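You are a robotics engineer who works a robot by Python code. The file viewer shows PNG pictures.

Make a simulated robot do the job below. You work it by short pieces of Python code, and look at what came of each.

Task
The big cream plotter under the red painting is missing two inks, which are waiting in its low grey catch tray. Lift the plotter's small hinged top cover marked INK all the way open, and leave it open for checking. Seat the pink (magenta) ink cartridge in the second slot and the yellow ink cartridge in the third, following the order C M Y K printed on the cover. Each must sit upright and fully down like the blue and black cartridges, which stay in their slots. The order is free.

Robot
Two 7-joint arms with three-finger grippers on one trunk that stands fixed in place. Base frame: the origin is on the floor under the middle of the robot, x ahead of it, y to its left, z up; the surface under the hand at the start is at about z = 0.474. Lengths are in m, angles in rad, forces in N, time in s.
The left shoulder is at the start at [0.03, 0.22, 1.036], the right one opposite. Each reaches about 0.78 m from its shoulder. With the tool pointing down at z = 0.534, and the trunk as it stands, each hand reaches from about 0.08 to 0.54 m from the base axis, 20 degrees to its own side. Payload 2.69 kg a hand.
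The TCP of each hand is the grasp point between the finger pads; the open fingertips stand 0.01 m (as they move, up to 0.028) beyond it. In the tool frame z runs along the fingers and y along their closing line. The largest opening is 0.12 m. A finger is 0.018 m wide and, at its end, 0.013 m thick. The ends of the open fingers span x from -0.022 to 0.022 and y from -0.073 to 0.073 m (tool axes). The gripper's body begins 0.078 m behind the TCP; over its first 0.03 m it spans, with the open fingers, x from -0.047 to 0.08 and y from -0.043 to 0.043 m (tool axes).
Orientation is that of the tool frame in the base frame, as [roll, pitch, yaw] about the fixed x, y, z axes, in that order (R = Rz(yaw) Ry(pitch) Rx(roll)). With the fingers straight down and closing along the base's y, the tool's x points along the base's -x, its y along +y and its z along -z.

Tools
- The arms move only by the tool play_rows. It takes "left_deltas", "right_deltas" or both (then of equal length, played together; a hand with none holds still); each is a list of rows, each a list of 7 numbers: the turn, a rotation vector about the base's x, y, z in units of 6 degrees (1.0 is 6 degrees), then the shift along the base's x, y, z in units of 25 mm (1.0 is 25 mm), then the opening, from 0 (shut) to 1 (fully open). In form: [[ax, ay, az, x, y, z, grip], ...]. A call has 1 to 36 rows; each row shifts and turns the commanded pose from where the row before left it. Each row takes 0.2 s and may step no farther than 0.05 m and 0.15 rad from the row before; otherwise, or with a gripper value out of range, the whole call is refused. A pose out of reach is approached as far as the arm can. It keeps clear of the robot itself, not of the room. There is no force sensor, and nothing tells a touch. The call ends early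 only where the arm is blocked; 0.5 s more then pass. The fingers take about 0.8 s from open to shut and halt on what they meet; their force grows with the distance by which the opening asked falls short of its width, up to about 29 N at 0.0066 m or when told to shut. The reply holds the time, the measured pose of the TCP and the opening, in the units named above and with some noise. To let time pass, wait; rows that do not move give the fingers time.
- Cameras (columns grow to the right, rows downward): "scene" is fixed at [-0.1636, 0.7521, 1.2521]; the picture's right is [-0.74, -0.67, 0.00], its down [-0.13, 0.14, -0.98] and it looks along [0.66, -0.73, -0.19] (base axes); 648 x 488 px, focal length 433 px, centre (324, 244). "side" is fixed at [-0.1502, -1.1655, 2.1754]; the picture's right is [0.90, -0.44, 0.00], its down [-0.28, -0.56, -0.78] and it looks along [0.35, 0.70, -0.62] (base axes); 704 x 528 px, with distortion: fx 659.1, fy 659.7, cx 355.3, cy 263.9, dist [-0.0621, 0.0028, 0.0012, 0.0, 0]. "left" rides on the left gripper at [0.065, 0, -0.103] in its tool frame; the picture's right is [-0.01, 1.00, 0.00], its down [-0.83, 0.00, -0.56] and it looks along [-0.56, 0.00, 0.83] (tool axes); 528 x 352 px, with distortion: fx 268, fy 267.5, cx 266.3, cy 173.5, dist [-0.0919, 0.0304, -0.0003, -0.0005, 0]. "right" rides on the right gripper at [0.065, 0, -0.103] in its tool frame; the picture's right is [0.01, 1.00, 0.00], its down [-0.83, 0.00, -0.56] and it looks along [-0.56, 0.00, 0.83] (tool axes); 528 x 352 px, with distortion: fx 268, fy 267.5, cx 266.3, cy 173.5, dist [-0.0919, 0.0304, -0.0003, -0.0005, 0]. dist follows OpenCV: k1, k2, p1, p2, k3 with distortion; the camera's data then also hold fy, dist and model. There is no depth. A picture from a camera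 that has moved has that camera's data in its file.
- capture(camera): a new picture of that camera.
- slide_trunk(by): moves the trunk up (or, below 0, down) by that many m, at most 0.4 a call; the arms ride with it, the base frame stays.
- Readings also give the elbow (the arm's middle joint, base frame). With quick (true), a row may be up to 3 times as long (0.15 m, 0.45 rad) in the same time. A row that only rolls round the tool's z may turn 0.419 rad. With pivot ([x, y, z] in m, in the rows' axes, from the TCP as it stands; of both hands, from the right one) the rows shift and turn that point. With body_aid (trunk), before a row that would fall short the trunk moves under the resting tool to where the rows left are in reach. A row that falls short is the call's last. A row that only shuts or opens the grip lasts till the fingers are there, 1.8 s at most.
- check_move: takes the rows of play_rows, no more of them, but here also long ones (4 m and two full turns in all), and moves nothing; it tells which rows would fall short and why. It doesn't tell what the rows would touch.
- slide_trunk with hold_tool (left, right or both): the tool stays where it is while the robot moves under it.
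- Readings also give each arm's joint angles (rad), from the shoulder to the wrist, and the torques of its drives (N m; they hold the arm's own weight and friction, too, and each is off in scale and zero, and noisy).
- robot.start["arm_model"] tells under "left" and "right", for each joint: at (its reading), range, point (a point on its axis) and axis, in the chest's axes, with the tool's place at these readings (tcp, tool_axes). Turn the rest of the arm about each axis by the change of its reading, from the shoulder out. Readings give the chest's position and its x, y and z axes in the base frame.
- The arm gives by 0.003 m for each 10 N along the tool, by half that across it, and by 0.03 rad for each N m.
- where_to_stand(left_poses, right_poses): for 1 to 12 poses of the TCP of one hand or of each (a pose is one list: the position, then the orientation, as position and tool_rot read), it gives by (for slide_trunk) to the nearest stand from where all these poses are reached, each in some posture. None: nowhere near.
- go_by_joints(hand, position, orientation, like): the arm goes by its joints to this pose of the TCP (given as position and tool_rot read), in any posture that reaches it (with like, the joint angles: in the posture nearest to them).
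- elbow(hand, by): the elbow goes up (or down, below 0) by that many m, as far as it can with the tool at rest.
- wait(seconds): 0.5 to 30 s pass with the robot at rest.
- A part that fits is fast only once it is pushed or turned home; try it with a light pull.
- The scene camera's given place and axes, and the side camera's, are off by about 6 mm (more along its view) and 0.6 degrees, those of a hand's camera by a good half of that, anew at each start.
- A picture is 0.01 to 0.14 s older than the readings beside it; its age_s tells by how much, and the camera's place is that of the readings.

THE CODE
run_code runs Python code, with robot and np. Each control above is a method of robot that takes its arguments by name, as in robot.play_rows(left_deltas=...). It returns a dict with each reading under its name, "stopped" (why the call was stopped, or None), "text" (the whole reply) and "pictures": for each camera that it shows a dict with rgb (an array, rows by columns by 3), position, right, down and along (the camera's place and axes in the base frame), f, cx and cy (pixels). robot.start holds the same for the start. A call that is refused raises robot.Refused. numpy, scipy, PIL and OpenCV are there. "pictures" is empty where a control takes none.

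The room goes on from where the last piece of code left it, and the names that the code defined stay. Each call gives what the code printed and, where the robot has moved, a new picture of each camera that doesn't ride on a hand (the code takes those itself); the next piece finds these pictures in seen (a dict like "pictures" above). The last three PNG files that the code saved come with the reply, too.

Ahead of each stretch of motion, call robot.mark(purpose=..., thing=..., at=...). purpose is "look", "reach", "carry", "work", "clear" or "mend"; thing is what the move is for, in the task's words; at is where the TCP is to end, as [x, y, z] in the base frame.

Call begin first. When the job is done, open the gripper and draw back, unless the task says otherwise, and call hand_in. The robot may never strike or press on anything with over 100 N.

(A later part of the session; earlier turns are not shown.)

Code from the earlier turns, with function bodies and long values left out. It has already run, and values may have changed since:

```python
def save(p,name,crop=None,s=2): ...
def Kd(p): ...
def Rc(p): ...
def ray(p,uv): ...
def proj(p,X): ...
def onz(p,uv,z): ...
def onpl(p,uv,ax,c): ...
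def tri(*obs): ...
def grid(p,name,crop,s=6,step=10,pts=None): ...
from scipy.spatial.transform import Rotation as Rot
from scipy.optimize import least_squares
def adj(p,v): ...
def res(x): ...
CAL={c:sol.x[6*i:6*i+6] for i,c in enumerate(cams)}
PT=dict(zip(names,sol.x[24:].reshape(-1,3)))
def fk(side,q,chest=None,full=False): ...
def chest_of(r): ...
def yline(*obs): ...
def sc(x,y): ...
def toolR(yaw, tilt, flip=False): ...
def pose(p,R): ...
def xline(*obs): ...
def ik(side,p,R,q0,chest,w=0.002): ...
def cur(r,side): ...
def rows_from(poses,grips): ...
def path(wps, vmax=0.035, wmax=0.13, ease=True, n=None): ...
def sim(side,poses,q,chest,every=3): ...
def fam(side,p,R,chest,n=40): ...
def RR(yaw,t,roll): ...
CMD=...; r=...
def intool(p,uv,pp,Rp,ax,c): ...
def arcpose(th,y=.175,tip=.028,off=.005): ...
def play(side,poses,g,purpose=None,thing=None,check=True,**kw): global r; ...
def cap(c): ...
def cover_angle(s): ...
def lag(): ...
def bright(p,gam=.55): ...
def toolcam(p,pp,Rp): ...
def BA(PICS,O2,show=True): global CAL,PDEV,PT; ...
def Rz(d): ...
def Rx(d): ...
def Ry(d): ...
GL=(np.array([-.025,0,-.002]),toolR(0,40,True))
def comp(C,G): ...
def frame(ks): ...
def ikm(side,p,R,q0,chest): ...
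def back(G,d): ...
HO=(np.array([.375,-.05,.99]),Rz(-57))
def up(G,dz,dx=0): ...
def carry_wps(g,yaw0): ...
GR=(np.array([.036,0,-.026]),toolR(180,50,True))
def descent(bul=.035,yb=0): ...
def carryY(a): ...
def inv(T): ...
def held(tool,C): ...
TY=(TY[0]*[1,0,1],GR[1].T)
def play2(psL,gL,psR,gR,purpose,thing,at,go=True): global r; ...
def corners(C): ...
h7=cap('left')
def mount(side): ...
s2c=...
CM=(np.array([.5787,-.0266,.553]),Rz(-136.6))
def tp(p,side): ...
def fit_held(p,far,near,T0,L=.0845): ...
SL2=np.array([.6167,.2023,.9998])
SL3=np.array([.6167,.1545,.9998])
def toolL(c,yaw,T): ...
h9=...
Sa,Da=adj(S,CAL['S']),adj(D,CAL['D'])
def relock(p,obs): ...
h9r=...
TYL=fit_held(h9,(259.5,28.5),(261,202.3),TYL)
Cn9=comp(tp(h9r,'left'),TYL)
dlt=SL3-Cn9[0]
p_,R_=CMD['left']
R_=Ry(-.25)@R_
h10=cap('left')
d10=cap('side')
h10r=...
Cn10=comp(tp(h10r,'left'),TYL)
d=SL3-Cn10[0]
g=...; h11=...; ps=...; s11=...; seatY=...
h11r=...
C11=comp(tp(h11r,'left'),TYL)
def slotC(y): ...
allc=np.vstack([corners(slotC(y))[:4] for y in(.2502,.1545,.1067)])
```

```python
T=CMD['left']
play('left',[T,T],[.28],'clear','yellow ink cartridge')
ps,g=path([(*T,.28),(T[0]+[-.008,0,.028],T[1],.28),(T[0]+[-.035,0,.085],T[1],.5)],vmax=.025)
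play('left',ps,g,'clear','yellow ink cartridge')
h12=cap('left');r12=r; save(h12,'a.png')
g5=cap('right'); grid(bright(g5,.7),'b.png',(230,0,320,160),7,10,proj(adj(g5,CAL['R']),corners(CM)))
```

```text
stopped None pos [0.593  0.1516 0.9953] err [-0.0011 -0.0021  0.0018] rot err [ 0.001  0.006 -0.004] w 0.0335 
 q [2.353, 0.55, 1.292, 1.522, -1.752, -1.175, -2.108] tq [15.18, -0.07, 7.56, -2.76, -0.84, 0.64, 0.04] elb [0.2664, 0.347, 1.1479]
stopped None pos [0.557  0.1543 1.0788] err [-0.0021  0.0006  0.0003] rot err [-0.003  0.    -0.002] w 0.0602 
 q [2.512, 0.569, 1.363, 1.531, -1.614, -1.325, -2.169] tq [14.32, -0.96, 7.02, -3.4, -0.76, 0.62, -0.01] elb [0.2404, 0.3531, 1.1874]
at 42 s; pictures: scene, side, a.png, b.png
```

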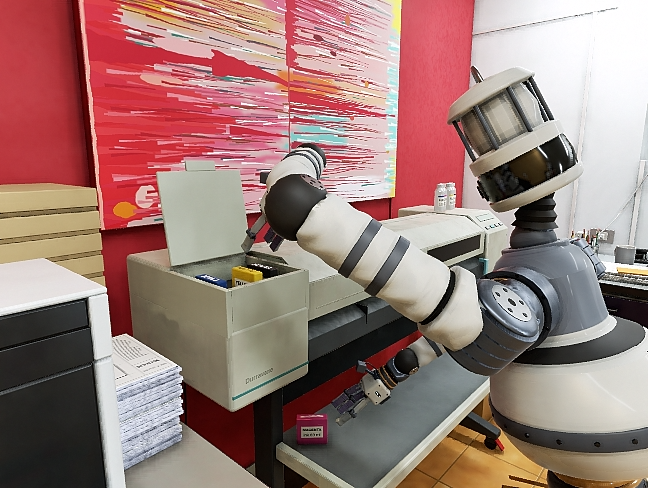

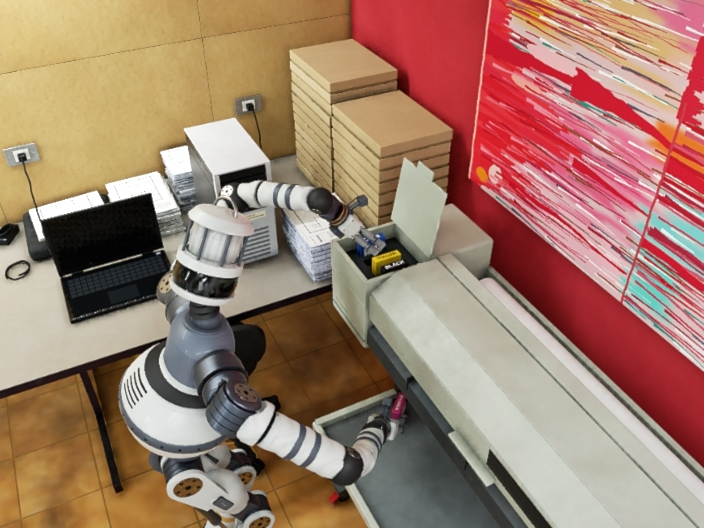

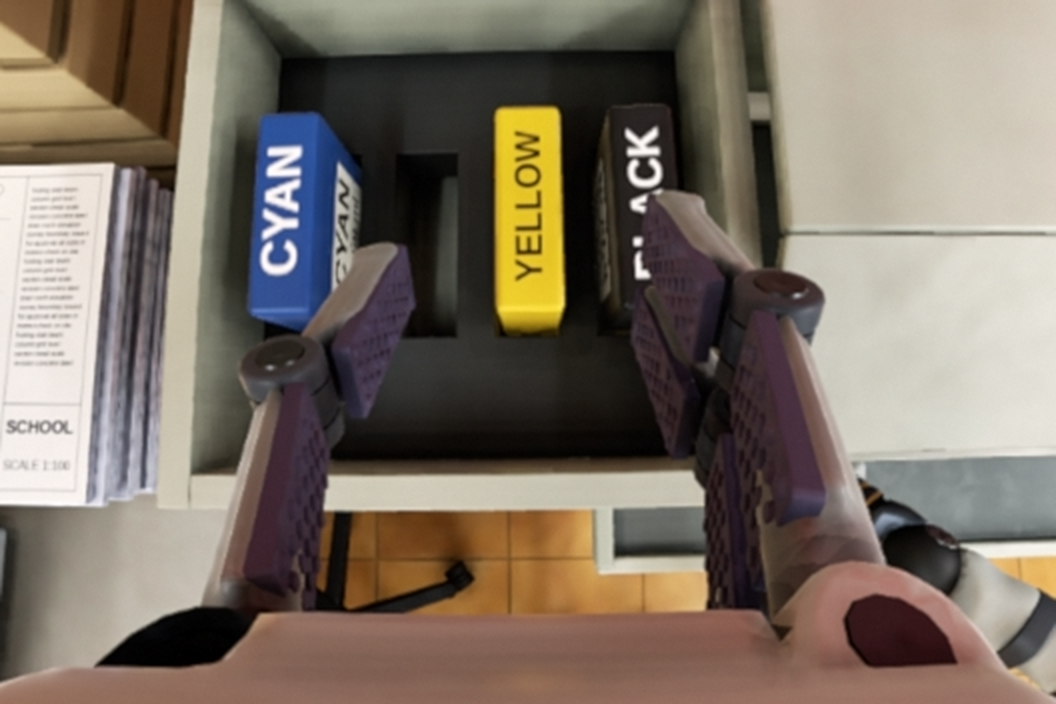

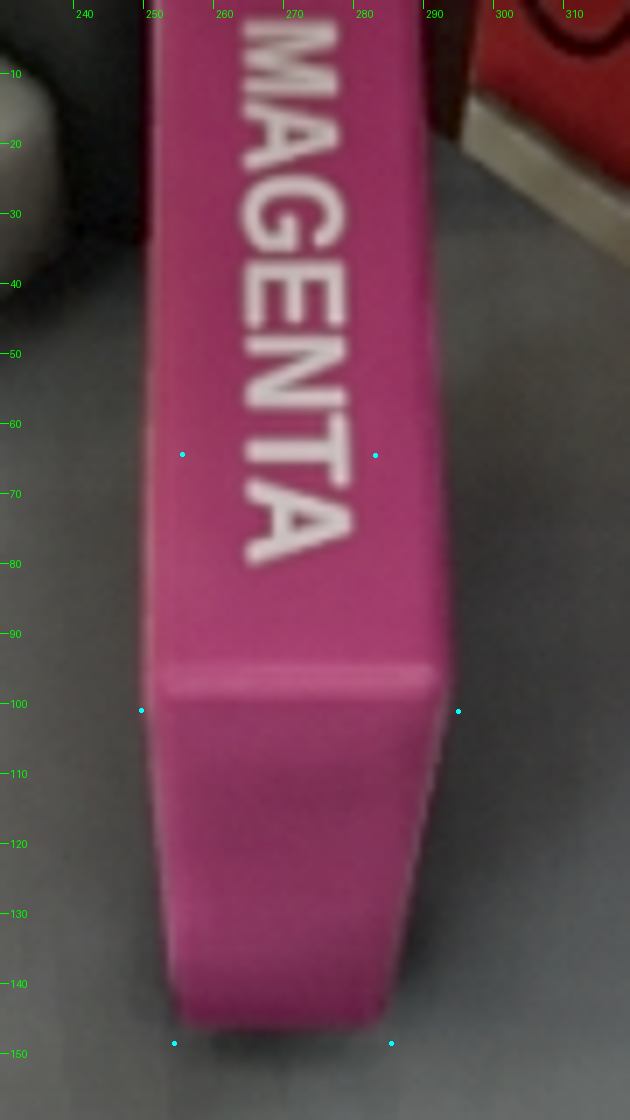

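```python
CM=(np.array([.5787,-.0266,.5525])+.0015*np.array([.727,.687,0]),Rz(-136.6)); gm=comp(CM,GR)
ps,g=path([(*CMD['right'],.5),(*gm,.4)],vmax=.022)
play('right',ps+[gm,gm],list(g)+[0,0],'reach','pink (magenta) ink cartridge')
g6=cap('right'); rg6=r; save(g6,'a.png')
TM=(TY[0].copy(),GR[1].T); hoR=comp(HO,inv(TM))
wR=[gm,(gm[0]+[-.008,-.008,.014],gm[1]),(np.array([.475,-.105,.585]),toolR(46,47,True)),(np.array([.405,-.125,.70]),toolR(62,42,True)),(np.array([.39,-.11,.85]),toolR(98,43,True)),hoR]
psR,gR=path([(*w,0) for w in wR],vmax=.035,wmax=.135); n=len(gR)
hoL=comp(HO,GL); preL=back(hoL,.08); pL=CMD['left']; k=n-13
psL,gL=path([(*pL,.5),(np.array([.45,.10,1.085]),toolR(-27,40,True),.5),(*preL,.5)],n=n-k)
psL=[pL]*k+psL; gL=[.5]*k+list(gL)
for T in psR[::2]:
    c=corners(comp(T,TM)); print(T[0].round(3),'max x',c[:,0].max().round(3),'y',c[:,1].max().round(3),'z',c[:,2].min().round(3),c[:,2].max().round(3),'cam',(T[0]+T[1]@[.075,0,-.103]).round(3))
play2(psL,gL,psR,gR,'carry','pink (magenta) ink cartridge',hoR[0],go=False)
```

```text
stopped None pos [ 0.5551 -0.0503  0.5265] err [0.0015 0.     0.    ] rot err [ 0.001 -0.002  0.004] w 0.0263 
 q [1.253, 0.195, 1.162, 0.66, -2.517, 0.15, -2.32] tq [13.46, -0.49, 3.18, -1.56, 0.19, 0.81, 0.0] elb [0.2589, -0.2495, 0.8596]
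[ 0.554 -0.05   0.526] max x 0.62 y 0.014 z 0.477 0.552 cam [ 0.531 -0.071  0.65 ]
[ 0.523 -0.076  0.557] max x 0.589 y -0.011 z 0.506 0.583 cam [ 0.502 -0.096  0.682]
[ 0.472 -0.106  0.588] max x 0.537 y -0.039 z 0.534 0.614 cam [ 0.456 -0.123  0.713]
[ 0.431 -0.119  0.639] max x 0.489 y -0.046 z 0.582 0.665 cam [ 0.42  -0.134  0.765]
[ 0.405 -0.125  0.7  ] max x 0.455 y -0.046 z 0.64 0.726 cam [ 0.399 -0.137  0.826]
[ 0.396 -0.122  0.76 ] max x 0.427 y -0.039 z 0.7 0.786 cam [ 0.393 -0.135  0.887]
[ 0.391 -0.114  0.822] max x 0.404 y -0.032 z 0.763 0.848 cam [ 0.391 -0.129  0.949]
[ 0.39  -0.103  0.886] max x 0.405 y -0.022 z 0.83 0.912 cam [ 0.397 -0.122  1.012]
[ 0.394 -0.085  0.95 ] max x 0.408 y -0.01 z 0.899 0.976 cam [ 0.408 -0.11   1.074]
17 every row is in reach
at 45 s; pictures: scene, side, a.png
```

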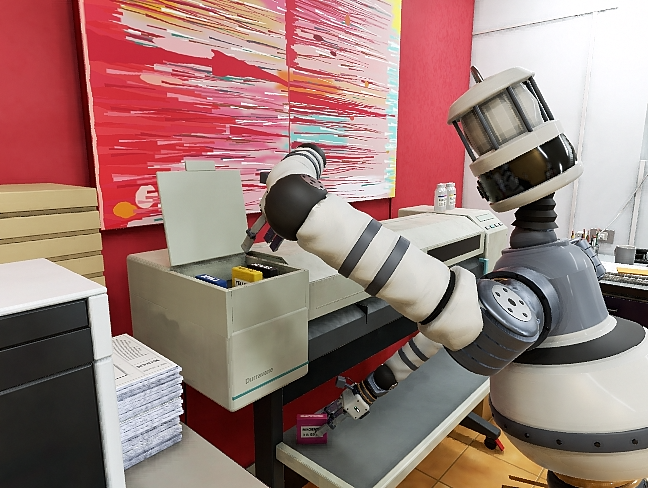

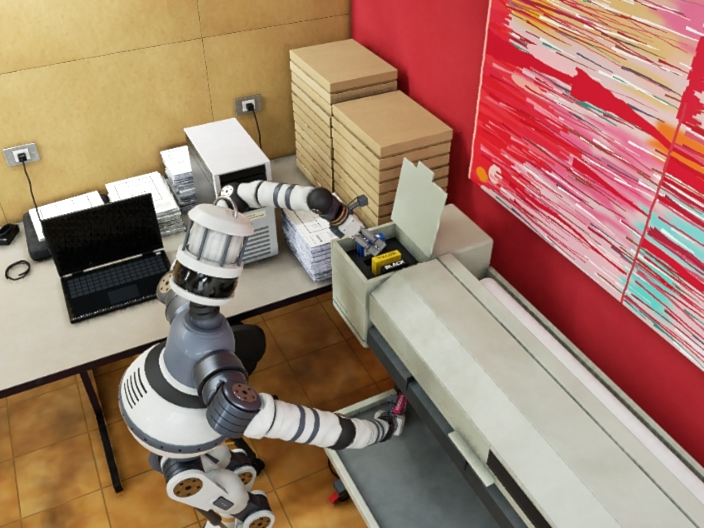

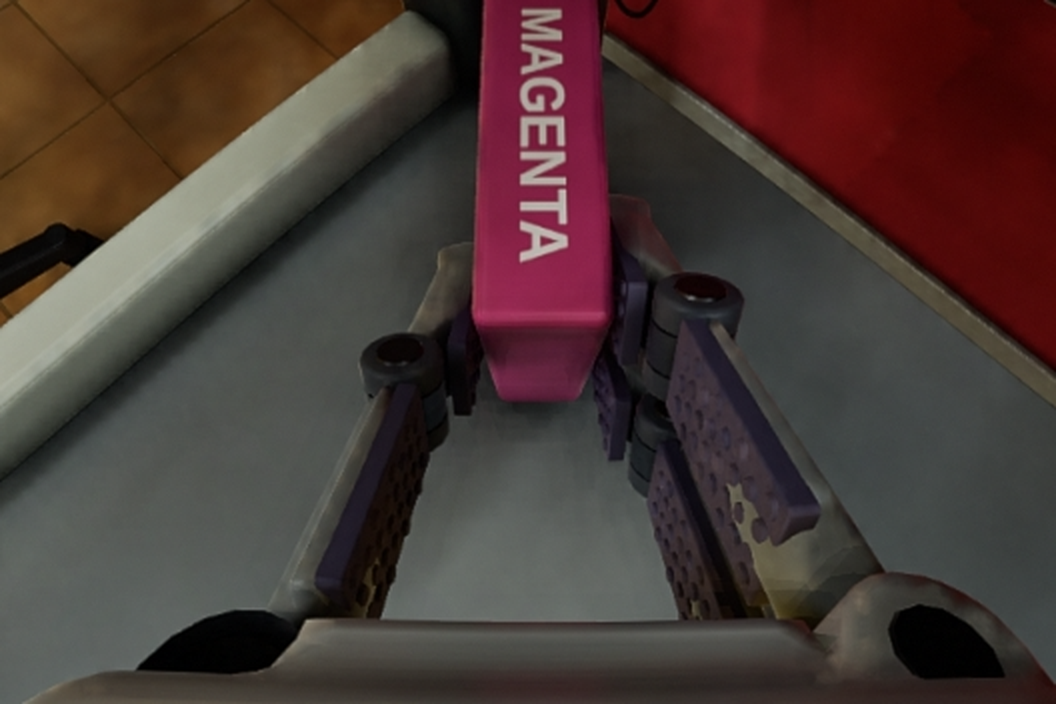

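```python
TM=(TY[0]+TY[1]@np.array([.0017,0,0]),TY[1])
play2(psL,gL,psR,gR,'carry','pink (magenta) ink cartridge',hoR[0])
h13=cap('left');g7=cap('right');r13=r; save(g7,'b.png')
Cn=comp(CMD['right'],TM); Cn=(Cn[0]+[.0004,0,.001],Cn[1]); pts=proj(adj(h13,CAL['L']),corners(Cn)); print(pts.round(1))
grid(h13,'a.png',(190,0,340,160),6,10,pts)
```

```text
17 every row is in reach
stopped None
left pos [0.3325 0.0136 1.0498] err [-0.0009 -0.0005  0.0005] rot err [ 0.002  0.    -0.001] w 0.0602 
 q [2.477, 0.742, 1.639, 2.211, -1.295, -1.077, -2.538] tq [9.13, 0.05, 6.32, -4.34, -0.42, 0.88, -0.01] elb [0.22, 0.398, 1.1752]
right pos [ 0.3909 -0.0799  0.9644] err [-0.0042  0.001  -0.0001] rot err [ 0.002  0.001 -0.   ] w 0.0258 
 q [2.686, 0.138, 0.164, 1.433, -2.608, 1.471, -2.262] tq [13.05, 0.37, 1.87, -6.07, 1.19, 0.91, -0.05] elb [0.2483, -0.2575, 1.2305]
[[277.5 124.6]
 [239.8 125.1]
 [275.4  14.2]
 [240.4  14.7]
 [274.6 146.5]
 [247.7 146.8]
 [273.3  64.3]
 [247.6  64.7]]
at 49 s; pictures: scene, side, b.png, a.png
```

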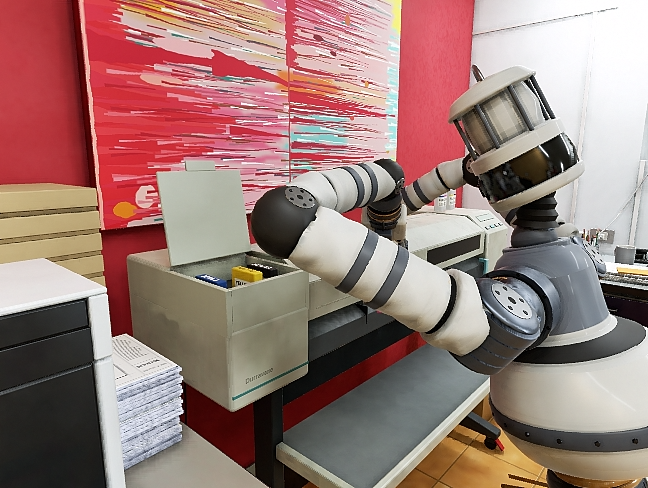

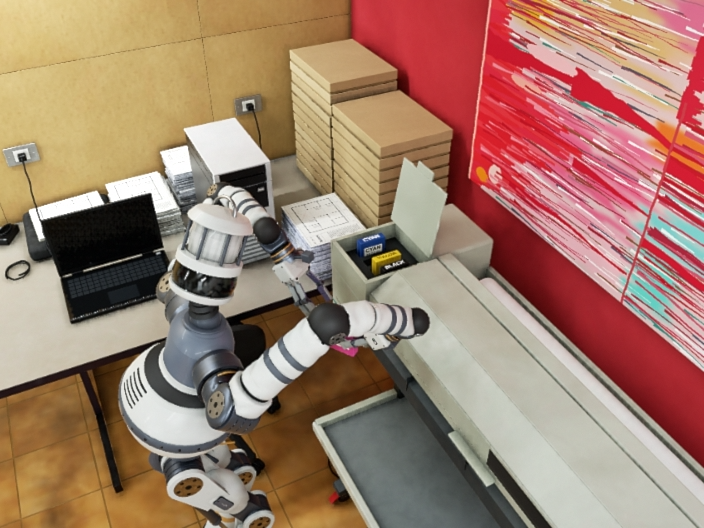

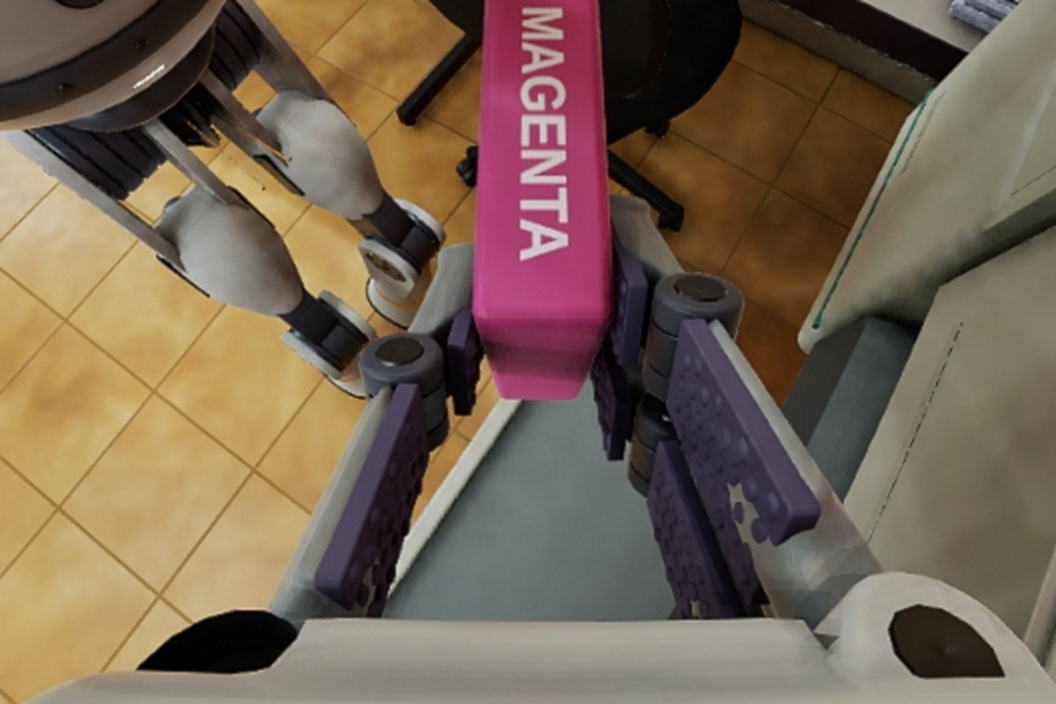

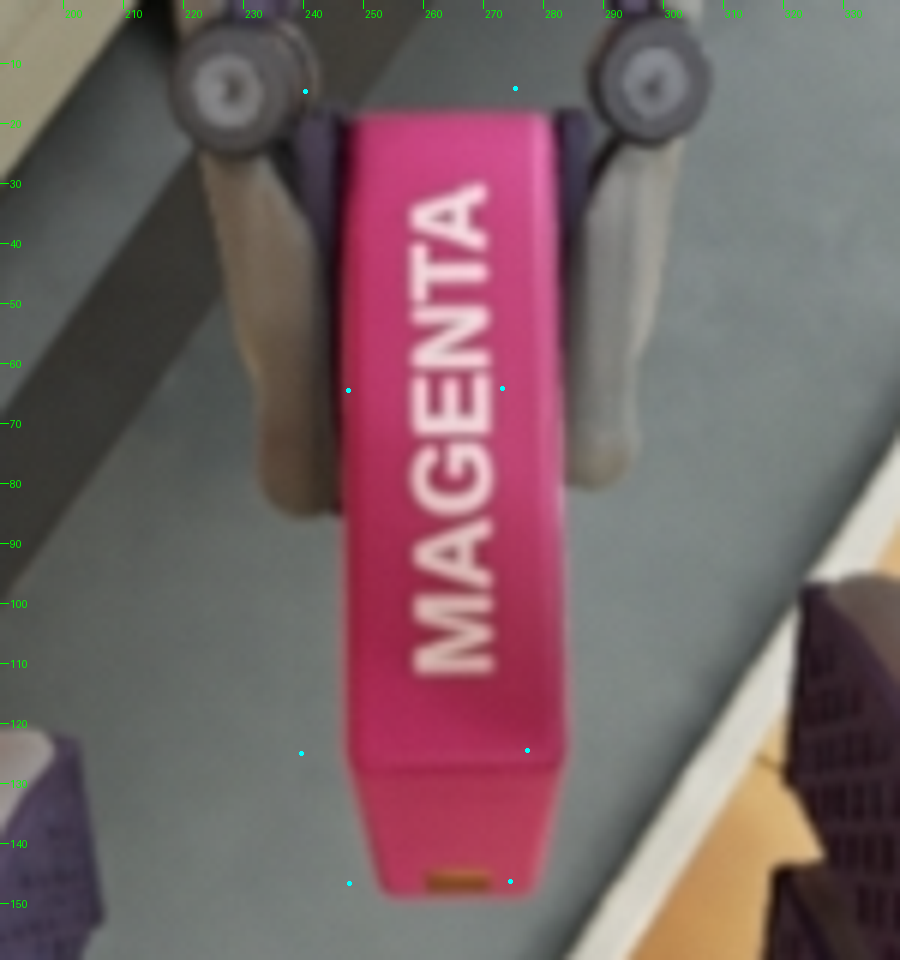

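```python
ha=adj(h13,CAL['L']); hb=adj(h7,CAL['L'])
def edge(p,far,near):
    return (onz(p,far,.991)+onz(p,near,.991))/2
dC=(edge(ha,(264.3,18.3),(265.7,127))-tp(h13,'left')[0])-(edge(hb,(261,16.3),(262,124.7))-tp(h7,'left')[0]); dC[2]=0; print(dC)
hoL=(np.array([.3622,-.02905,.9884])+dC+.001*hoL[1][:,1],hoL[1]); print(hoL[0])
ps,g=path([(*CMD['left'],.5),(*hoL,.4)],vmax=.022)
play('left',ps+[hoL,hoL],list(g)+[0,0],'reach','pink (magenta) ink cartridge')
print(r['right_position'],r['right_width'])
h14=cap('left');g8=cap('right');r14=r; grid(bright(h14,.8),'a.png',(200,10,330,230),5,10,proj(adj(h14,CAL['L']),corners(comp(tp(h14,'left'),TYL))[:4]));save(g8,'b.png')
```

```text
[-0.00341535  0.00061143  0.        ]
[ 0.35794598 -0.02898321  0.9884    ]
stopped None pos [ 0.3577 -0.0283  0.9892] err [-0.0002  0.0007  0.0008] rot err [ 0.003 -0.001 -0.002] w 0.0259 
 q [2.356, 0.586, 1.517, 2.189, -1.559, -0.958, -2.403] tq [11.38, -0.75, 7.94, -2.48, -0.32, 1.5, 0.02] elb [0.2559, 0.3573, 1.1619]
[0.3907, -0.0803, 0.9648] 0.0258
at 51 s; pictures: scene, side, a.png, b.png
```

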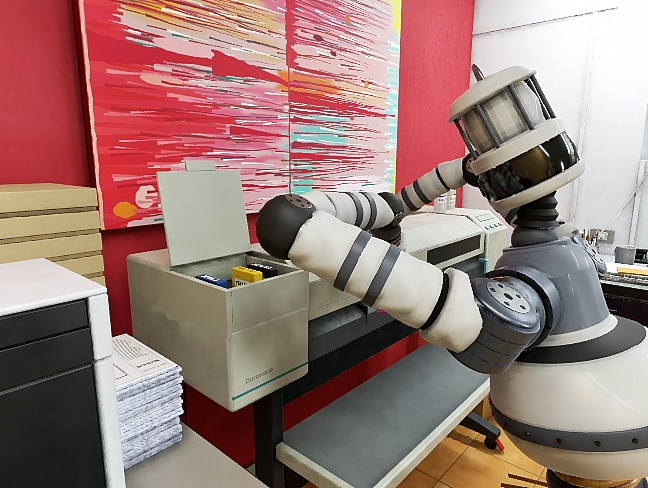

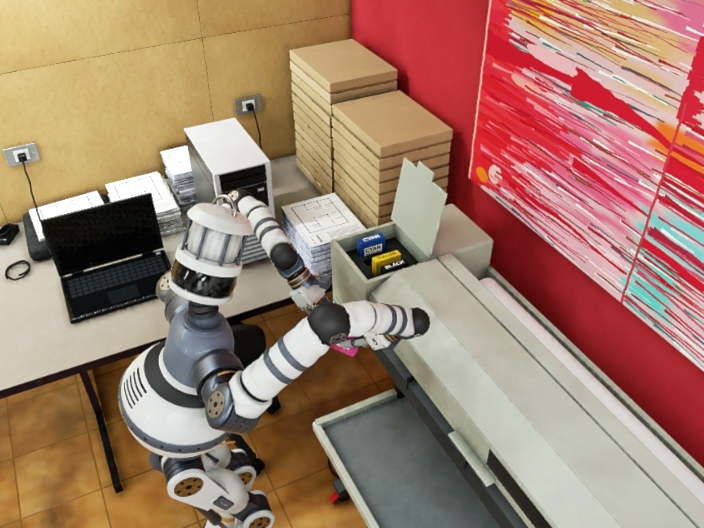

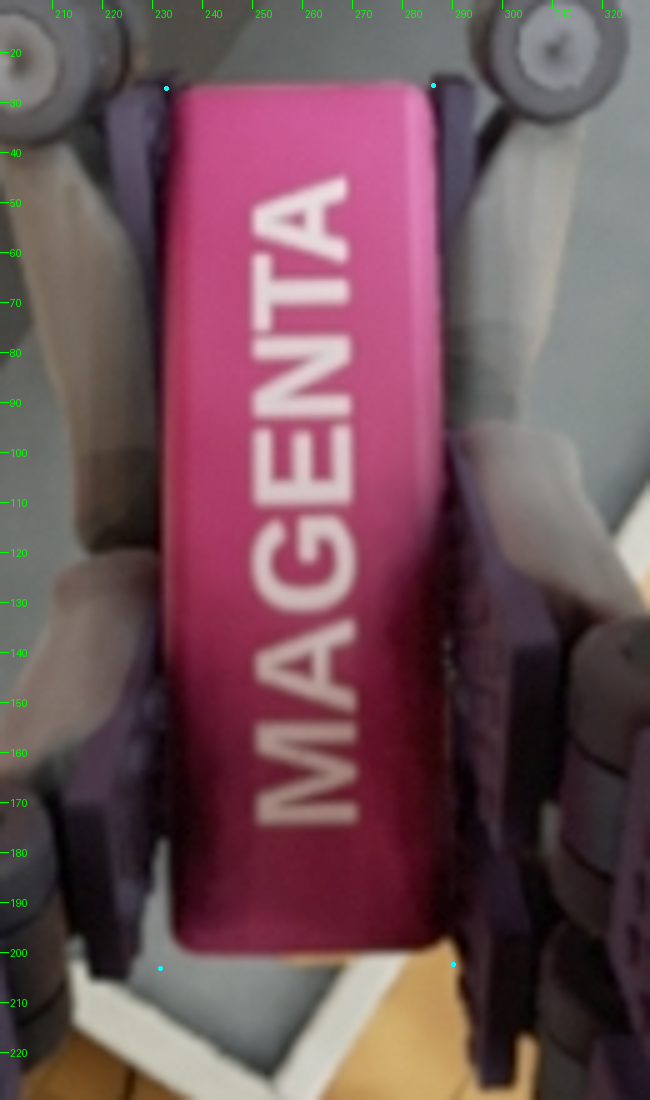

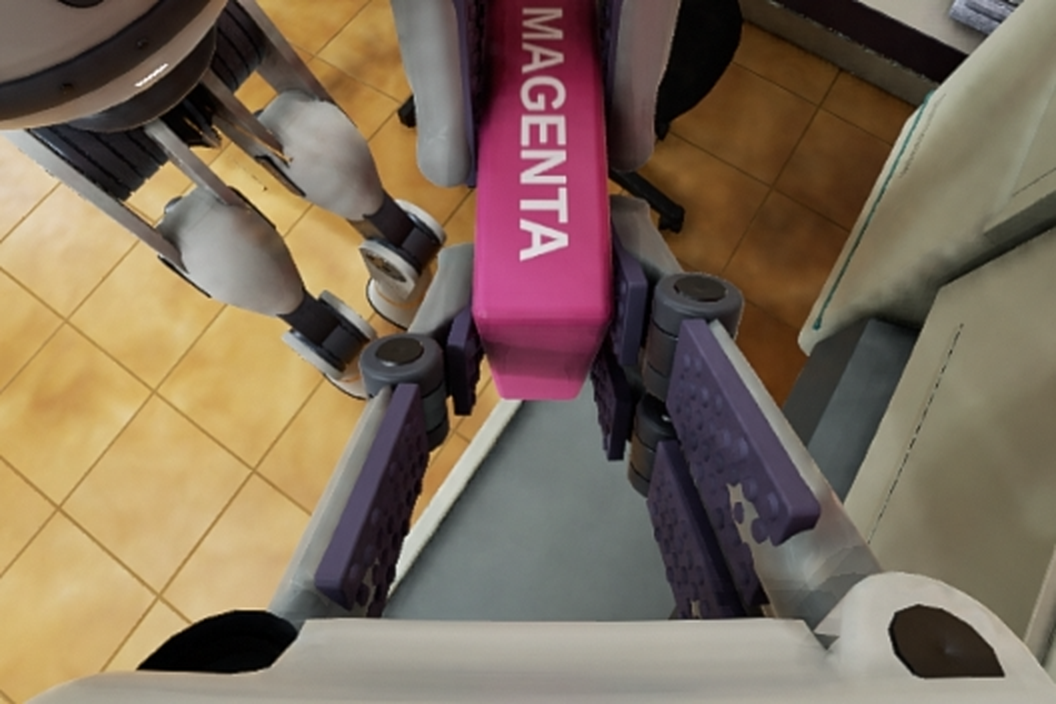

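```python
TML=fit_held(h14,(259.7,26.3),(261,200),TYL)
hoR=CMD['right']
play('right',[hoR,hoR],[.5],'clear','pink (magenta) ink cartridge')
def toolL2(c,yaw): 
    T=comp((np.array(c,float),Rz(yaw)@Ry(-.25)),inv(TML)); return T
wL=[CMD['left'],toolL2([.376,-.033,1.035],-54),toolL2([.41,.025,1.085],-42),toolL2([.50,.125,1.108],-18),toolL2([.595,.195,1.105],-2),toolL2(SL2+[.0015,-.0003,.08],0)]
psL,gL=path([(*w,0) for w in wL],n=15); psL=[wL[0]]*2+psL; gL=[0,0]+list(gL)
restR=(np.array([.385,-.20,1.03]),toolR(105,44,True))
psR,gR=path([(*hoR,.5),(*back(hoR,.04),.5),(*restR,1)],n=8); psR=psR+[restR]*9; gR=list(gR)+[1]*9
if r['right_width']>.04 and r['left_width']>.02:
    play2(psL,gL,psR,gR,'carry','pink (magenta) ink cartridge',psL[-1][0])
    h15=cap('left');r15=r
    Cn15=comp(tp(h15,'left'),TML); print(Cn15[0],Rot.from_matrix(Cn15[1]).as_euler('xyz',degrees=True))
    h15a=adj(h15,CAL['L']); keys=['cyFL','cyFR','cyNL','cyNR','bkFL','bkNL','bkNR','floorBL','innerFL','innerFR']
    pts=proj(h15a,[PT[k] for k in keys]); print(dict(zip(keys,pts.round(1).tolist())))
    grid(bright(h15,.6),'a.png',(140,15,440,300),4,10,np.r_[pts,proj(h15a,corners(Cn15)[:4])])
    s15=cap('scene');d15=cap('side')
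    grid(s15,'b.png',(185,215,295,295),10,5,np.r_[proj(Sa,corners(Cn15))])
    grid(bright(d15,.7),'c.png',(340,205,425,285),12,5,np.r_[proj(Da,corners(Cn15)),proj(Da,s2c)])
```

```text
fit shift [0.001  0.0001 0.0004] res [-0.1  0.   0.1  0.   0.5  0.   0.2]
stopped None pos [ 0.3913 -0.08    0.9649] err [-0.0038  0.0009  0.0004] rot err [0.004 0.003 0.003] w 0.0602 
 q [2.679, 0.138, 0.164, 1.428, -2.608, 1.475, -2.264] tq [13.55, 1.03, 1.57, -5.6, 1.04, 0.71, -0.01] elb [0.2483, -0.2575, 1.2305]
17 every row is in reach
stopped None
left pos [0.594  0.2007 1.077 ] err [ 0.0017 -0.0015  0.0004] rot err [ 0.004  0.002 -0.002] w 0.0259 
 q [2.447, 0.602, 1.347, 1.37, -1.611, -1.271, -2.361] tq [15.26, -1.63, 7.34, -2.82, -0.76, 0.84, 0.01] elb [0.246, 0.3626, 1.1763]
right pos [ 0.3823 -0.199   1.0298] err [-0.0027  0.001  -0.0002] rot err [0.007 0.002 0.003] w 0.1201 
 q [2.934, 0.066, -0.368, 1.546, -2.433, 1.646, -2.367] tq [10.52, -1.33, -0.65, -6.33, 0.9, 0.73, -0.02] elb [0.1888, -0.2506, 1.2782]
[0.61911263 0.20097857 1.07908271] [ 0.28805563 -0.21929353  0.01829351]
{'cyFL': [184.6, 94.9], 'cyFR': [216.1, 95.4], 'cyNL': [181.6, 204.3], 'cyNR': [214.7, 203.2], 'bkFL': [369.1, 94.0], 'bkNL': [374.7, 200.4], 'bkNR': [405.4, 200.0], 'floorBL': [184.7, 58.6], 'innerFL': [155.1, 289.2], 'innerFR': [437.0, 284.8]}
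at 56 s; pictures: scene, side, a.png, b.png, c.png
```

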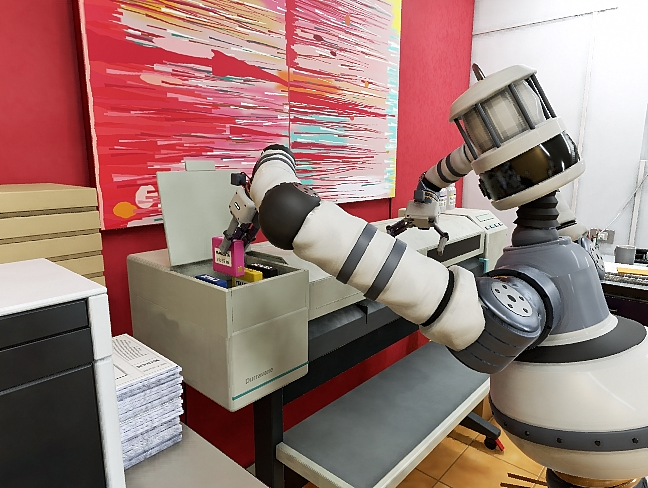

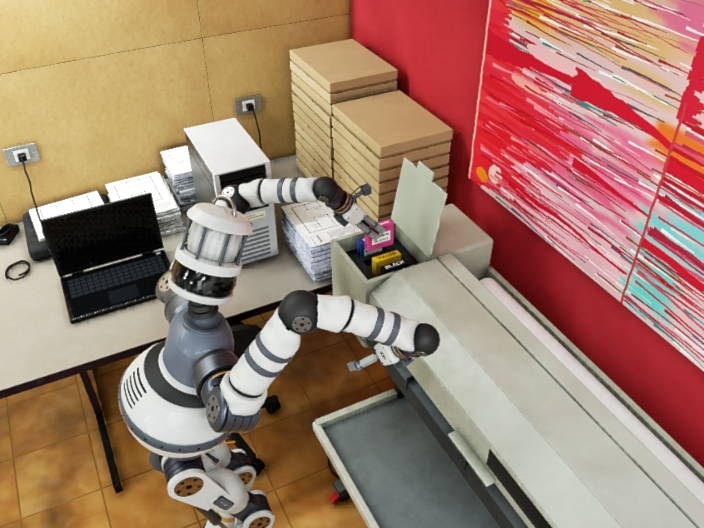

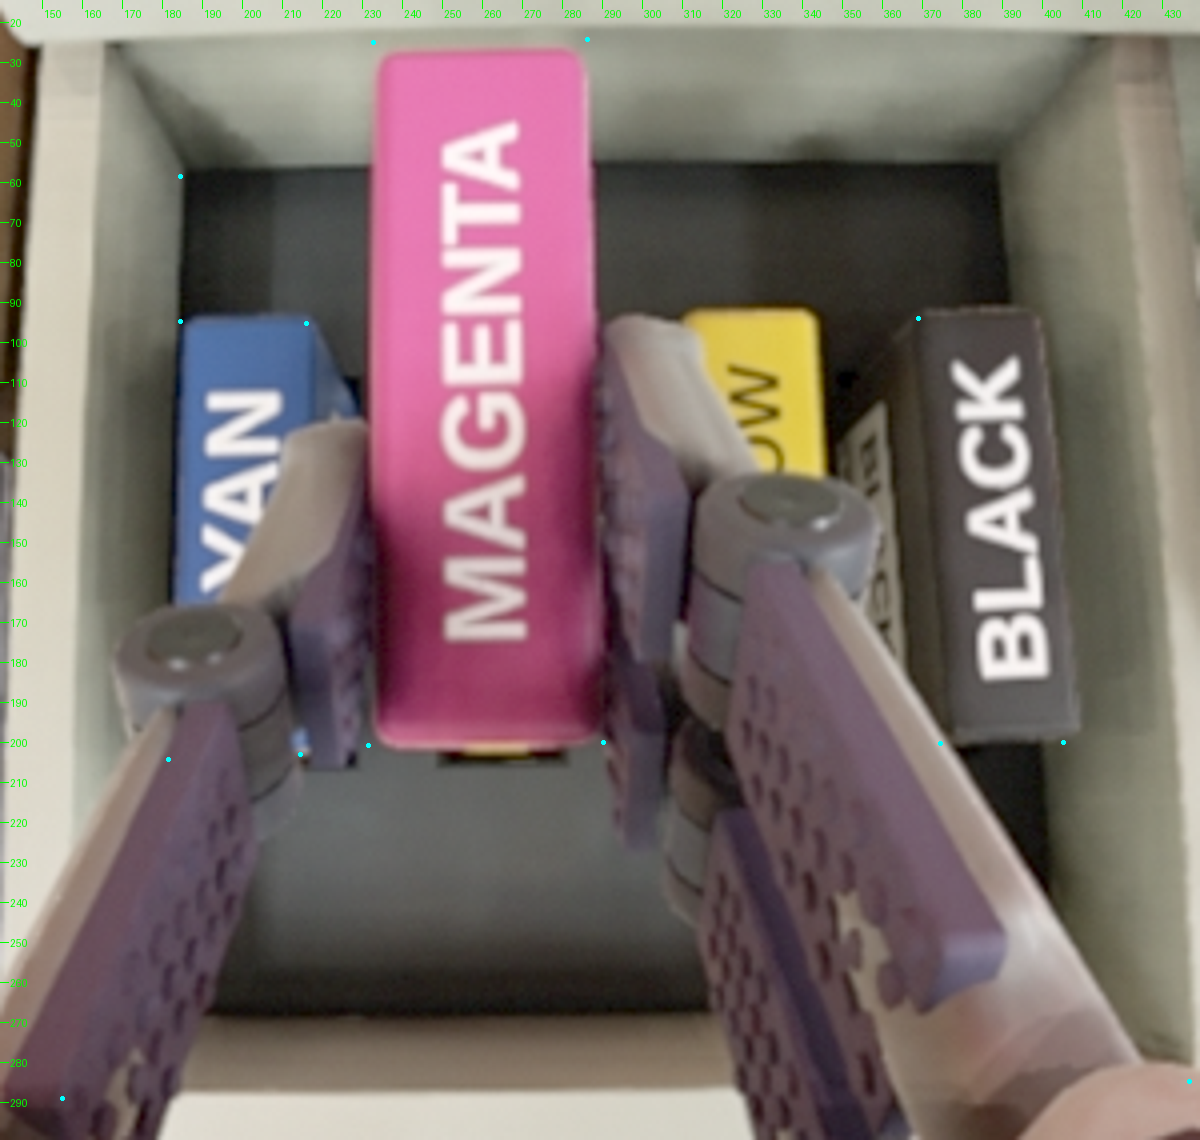

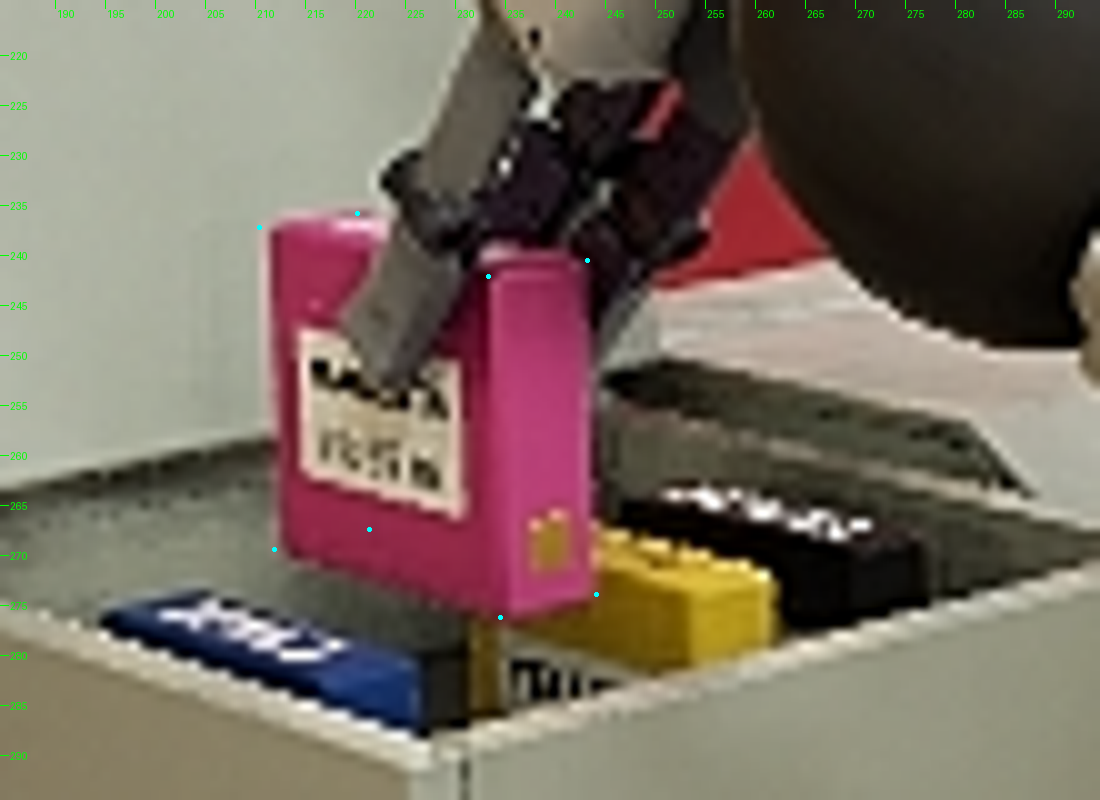

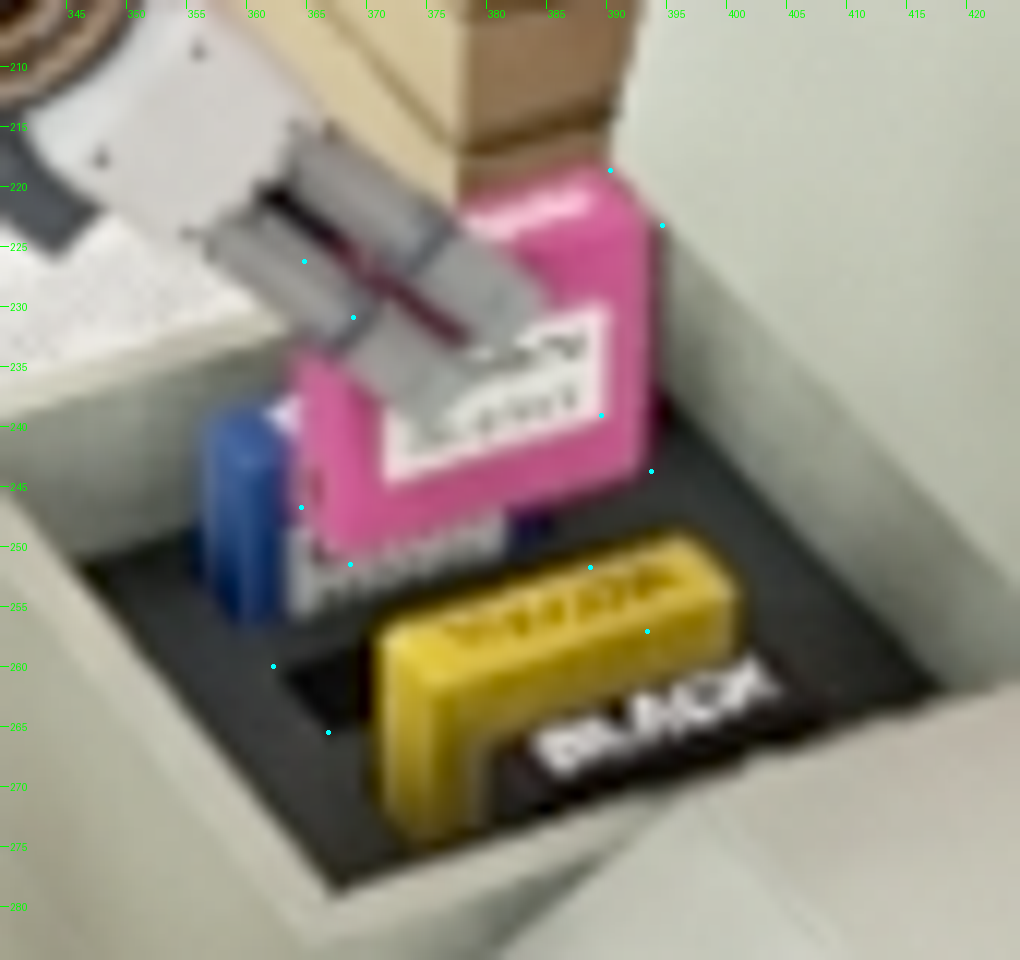

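```python
h15r=relock(h15,dict(cyFL=(185.5,93.7),cyFR=(217.3,93.2),bkFL=(370.5,92),bkNL=(377,198.5),bkNR=(408.5,198),floorBL=(185.3,56.7),s2NL=(249,205.7),s2NR=(281.3,205.3)))
TML=fit_held(h15,(259.7,26.7),(261,200.7),TML)
Cn15=comp(tp(h15r,'left'),TML); print(Cn15[0],Rot.from_matrix(Cn15[1]).as_euler('xyz',degrees=True))
dlt=SL2+[.0004,-.0003,0]-Cn15[0]; print(dlt)
p_,R_=CMD['left']
if abs(dlt[0])<.005 and abs(dlt[1])<.004:
    seatM=(p_+dlt,R_)
    ps,g=path([(*CMD['left'],0),(*up(seatM,.055),0),(*up(seatM,.025),0)],vmax=.014)
    play('left',ps,g,'carry','pink (magenta) ink cartridge')
    h16=cap('left');r16=r; grid(bright(h16,.6),'a.png',(110,5,480,240),3.4,10); print(tp(h16,'left')[0]-CMD['left'][0])
```

```text
cam shift [-0.0012  0.0011 -0.001 ] [ 0.0004  0.0003 -0.0011] rms 0.66
fit shift [-0.0001  0.     -0.0003] res [-0.1  0.   0.1 -0.  -0.1  0.  -0.1]
[0.61756202 0.20208334 1.07812652] [ 0.31353286 -0.19513377 -0.04006706]
[-4.62016456e-04 -8.33411411e-05 -7.83265193e-02]
stopped None pos [0.5914 0.2013 1.0241] err [-0.0005 -0.0008  0.0009] rot err [ 0.004  0.002 -0.002] w 0.0259 
 q [2.382, 0.66, 1.312, 1.506, -1.702, -1.196, -2.257] tq [15.85, -0.92, 7.82, -2.61, -0.93, 0.86, 0.06] elb [0.2482, 0.3767, 1.156]
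[-0.00036552 -0.00027302  0.00024633]
at 57 s; pictures: scene, side, a.png
```

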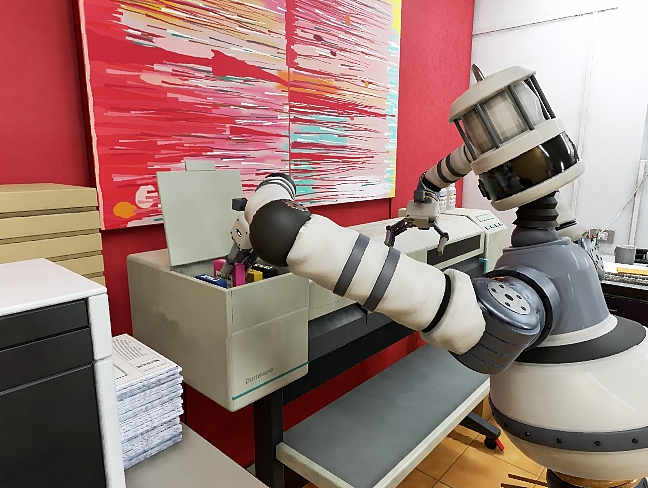

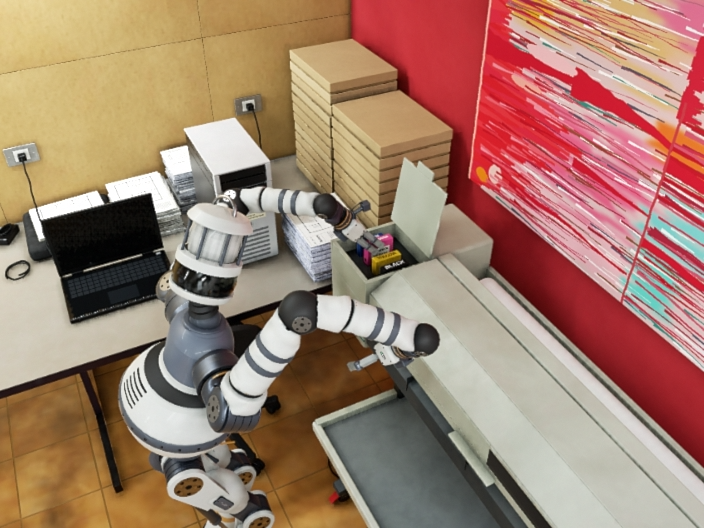

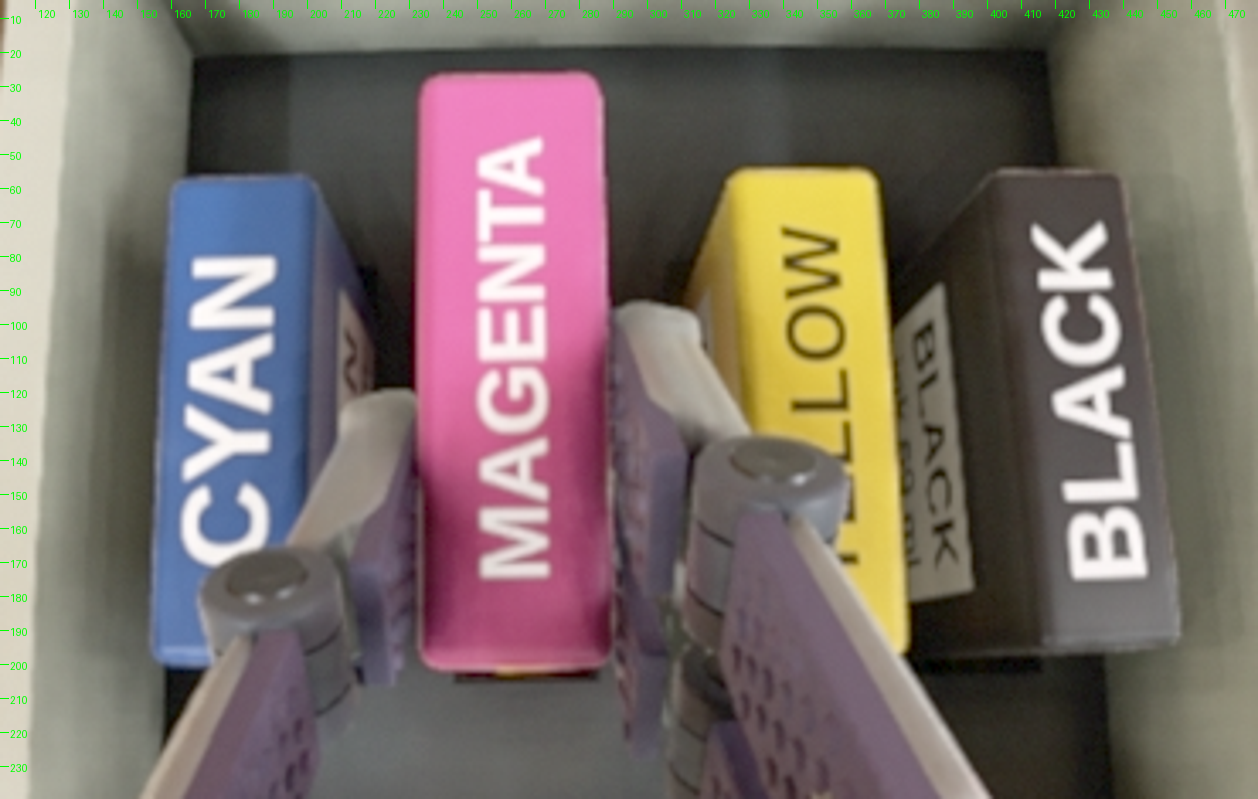

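```python
h16r=relock(h16,dict(cyFL=(160.5,57),cyFR=(202,56),cyNL=(154,201),bkFL=(402.5,54.3),bkNL=(416.5,194.5),bkNR=(457,193),floorBL=(166.3,21.7),s2NL=(243.3,205.7),s2NR=(285.3,205)))
Cn16=comp(tp(h16r,'left'),TML); d=SL2-Cn16[0]; print(Cn16[0],d)
if abs(d[0])<.003 and abs(d[1])<.002 and -.029<d[2]<-.018:
    seatM=(CMD['left'][0]+[d[0]*.5+.0003,d[1]*.5,d[2]-.0025],CMD['left'][1])
    ps,g=path([(*CMD['left'],0),(*seatM,0)],vmax=.008)
    play('left',ps,g,'carry','pink (magenta) ink cartridge')
    h17=cap('left');r17=r; grid(bright(h17,.7),'a.png',(100,5,520,240),3,10); print(tp(h17,'left')[0]-CMD['left'][0])
    s17=cap('scene');allc=np.vstack([corners(slotC(y))[:4] for y in(.2502,.2023,.1545,.1067)]);grid(s17,'b.png',(185,245,295,300),11,5,proj(Sa,allc))
```

```text
cam shift [-0.001   0.0012 -0.0009] [-0.0009  0.0003 -0.0011] rms 1.03
[0.61621227 0.20275765 1.02603482] [ 0.00048773 -0.00045765 -0.02623482]
stopped None pos [0.5918 0.2025 0.9957] err [-0.0006  0.0006  0.0012] rot err [ 0.004  0.001 -0.004] w 0.0259 
 q [2.351, 0.674, 1.272, 1.552, -1.747, -1.141, -2.204] tq [12.62, -2.09, 6.36, -1.98, -0.21, 0.49, -0.02] elb [0.2481, 0.3822, 1.1447]
[ 0.00055009 -0.000757    0.0013022 ]
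at 58 s; pictures: scene, side, a.png, b.png
```

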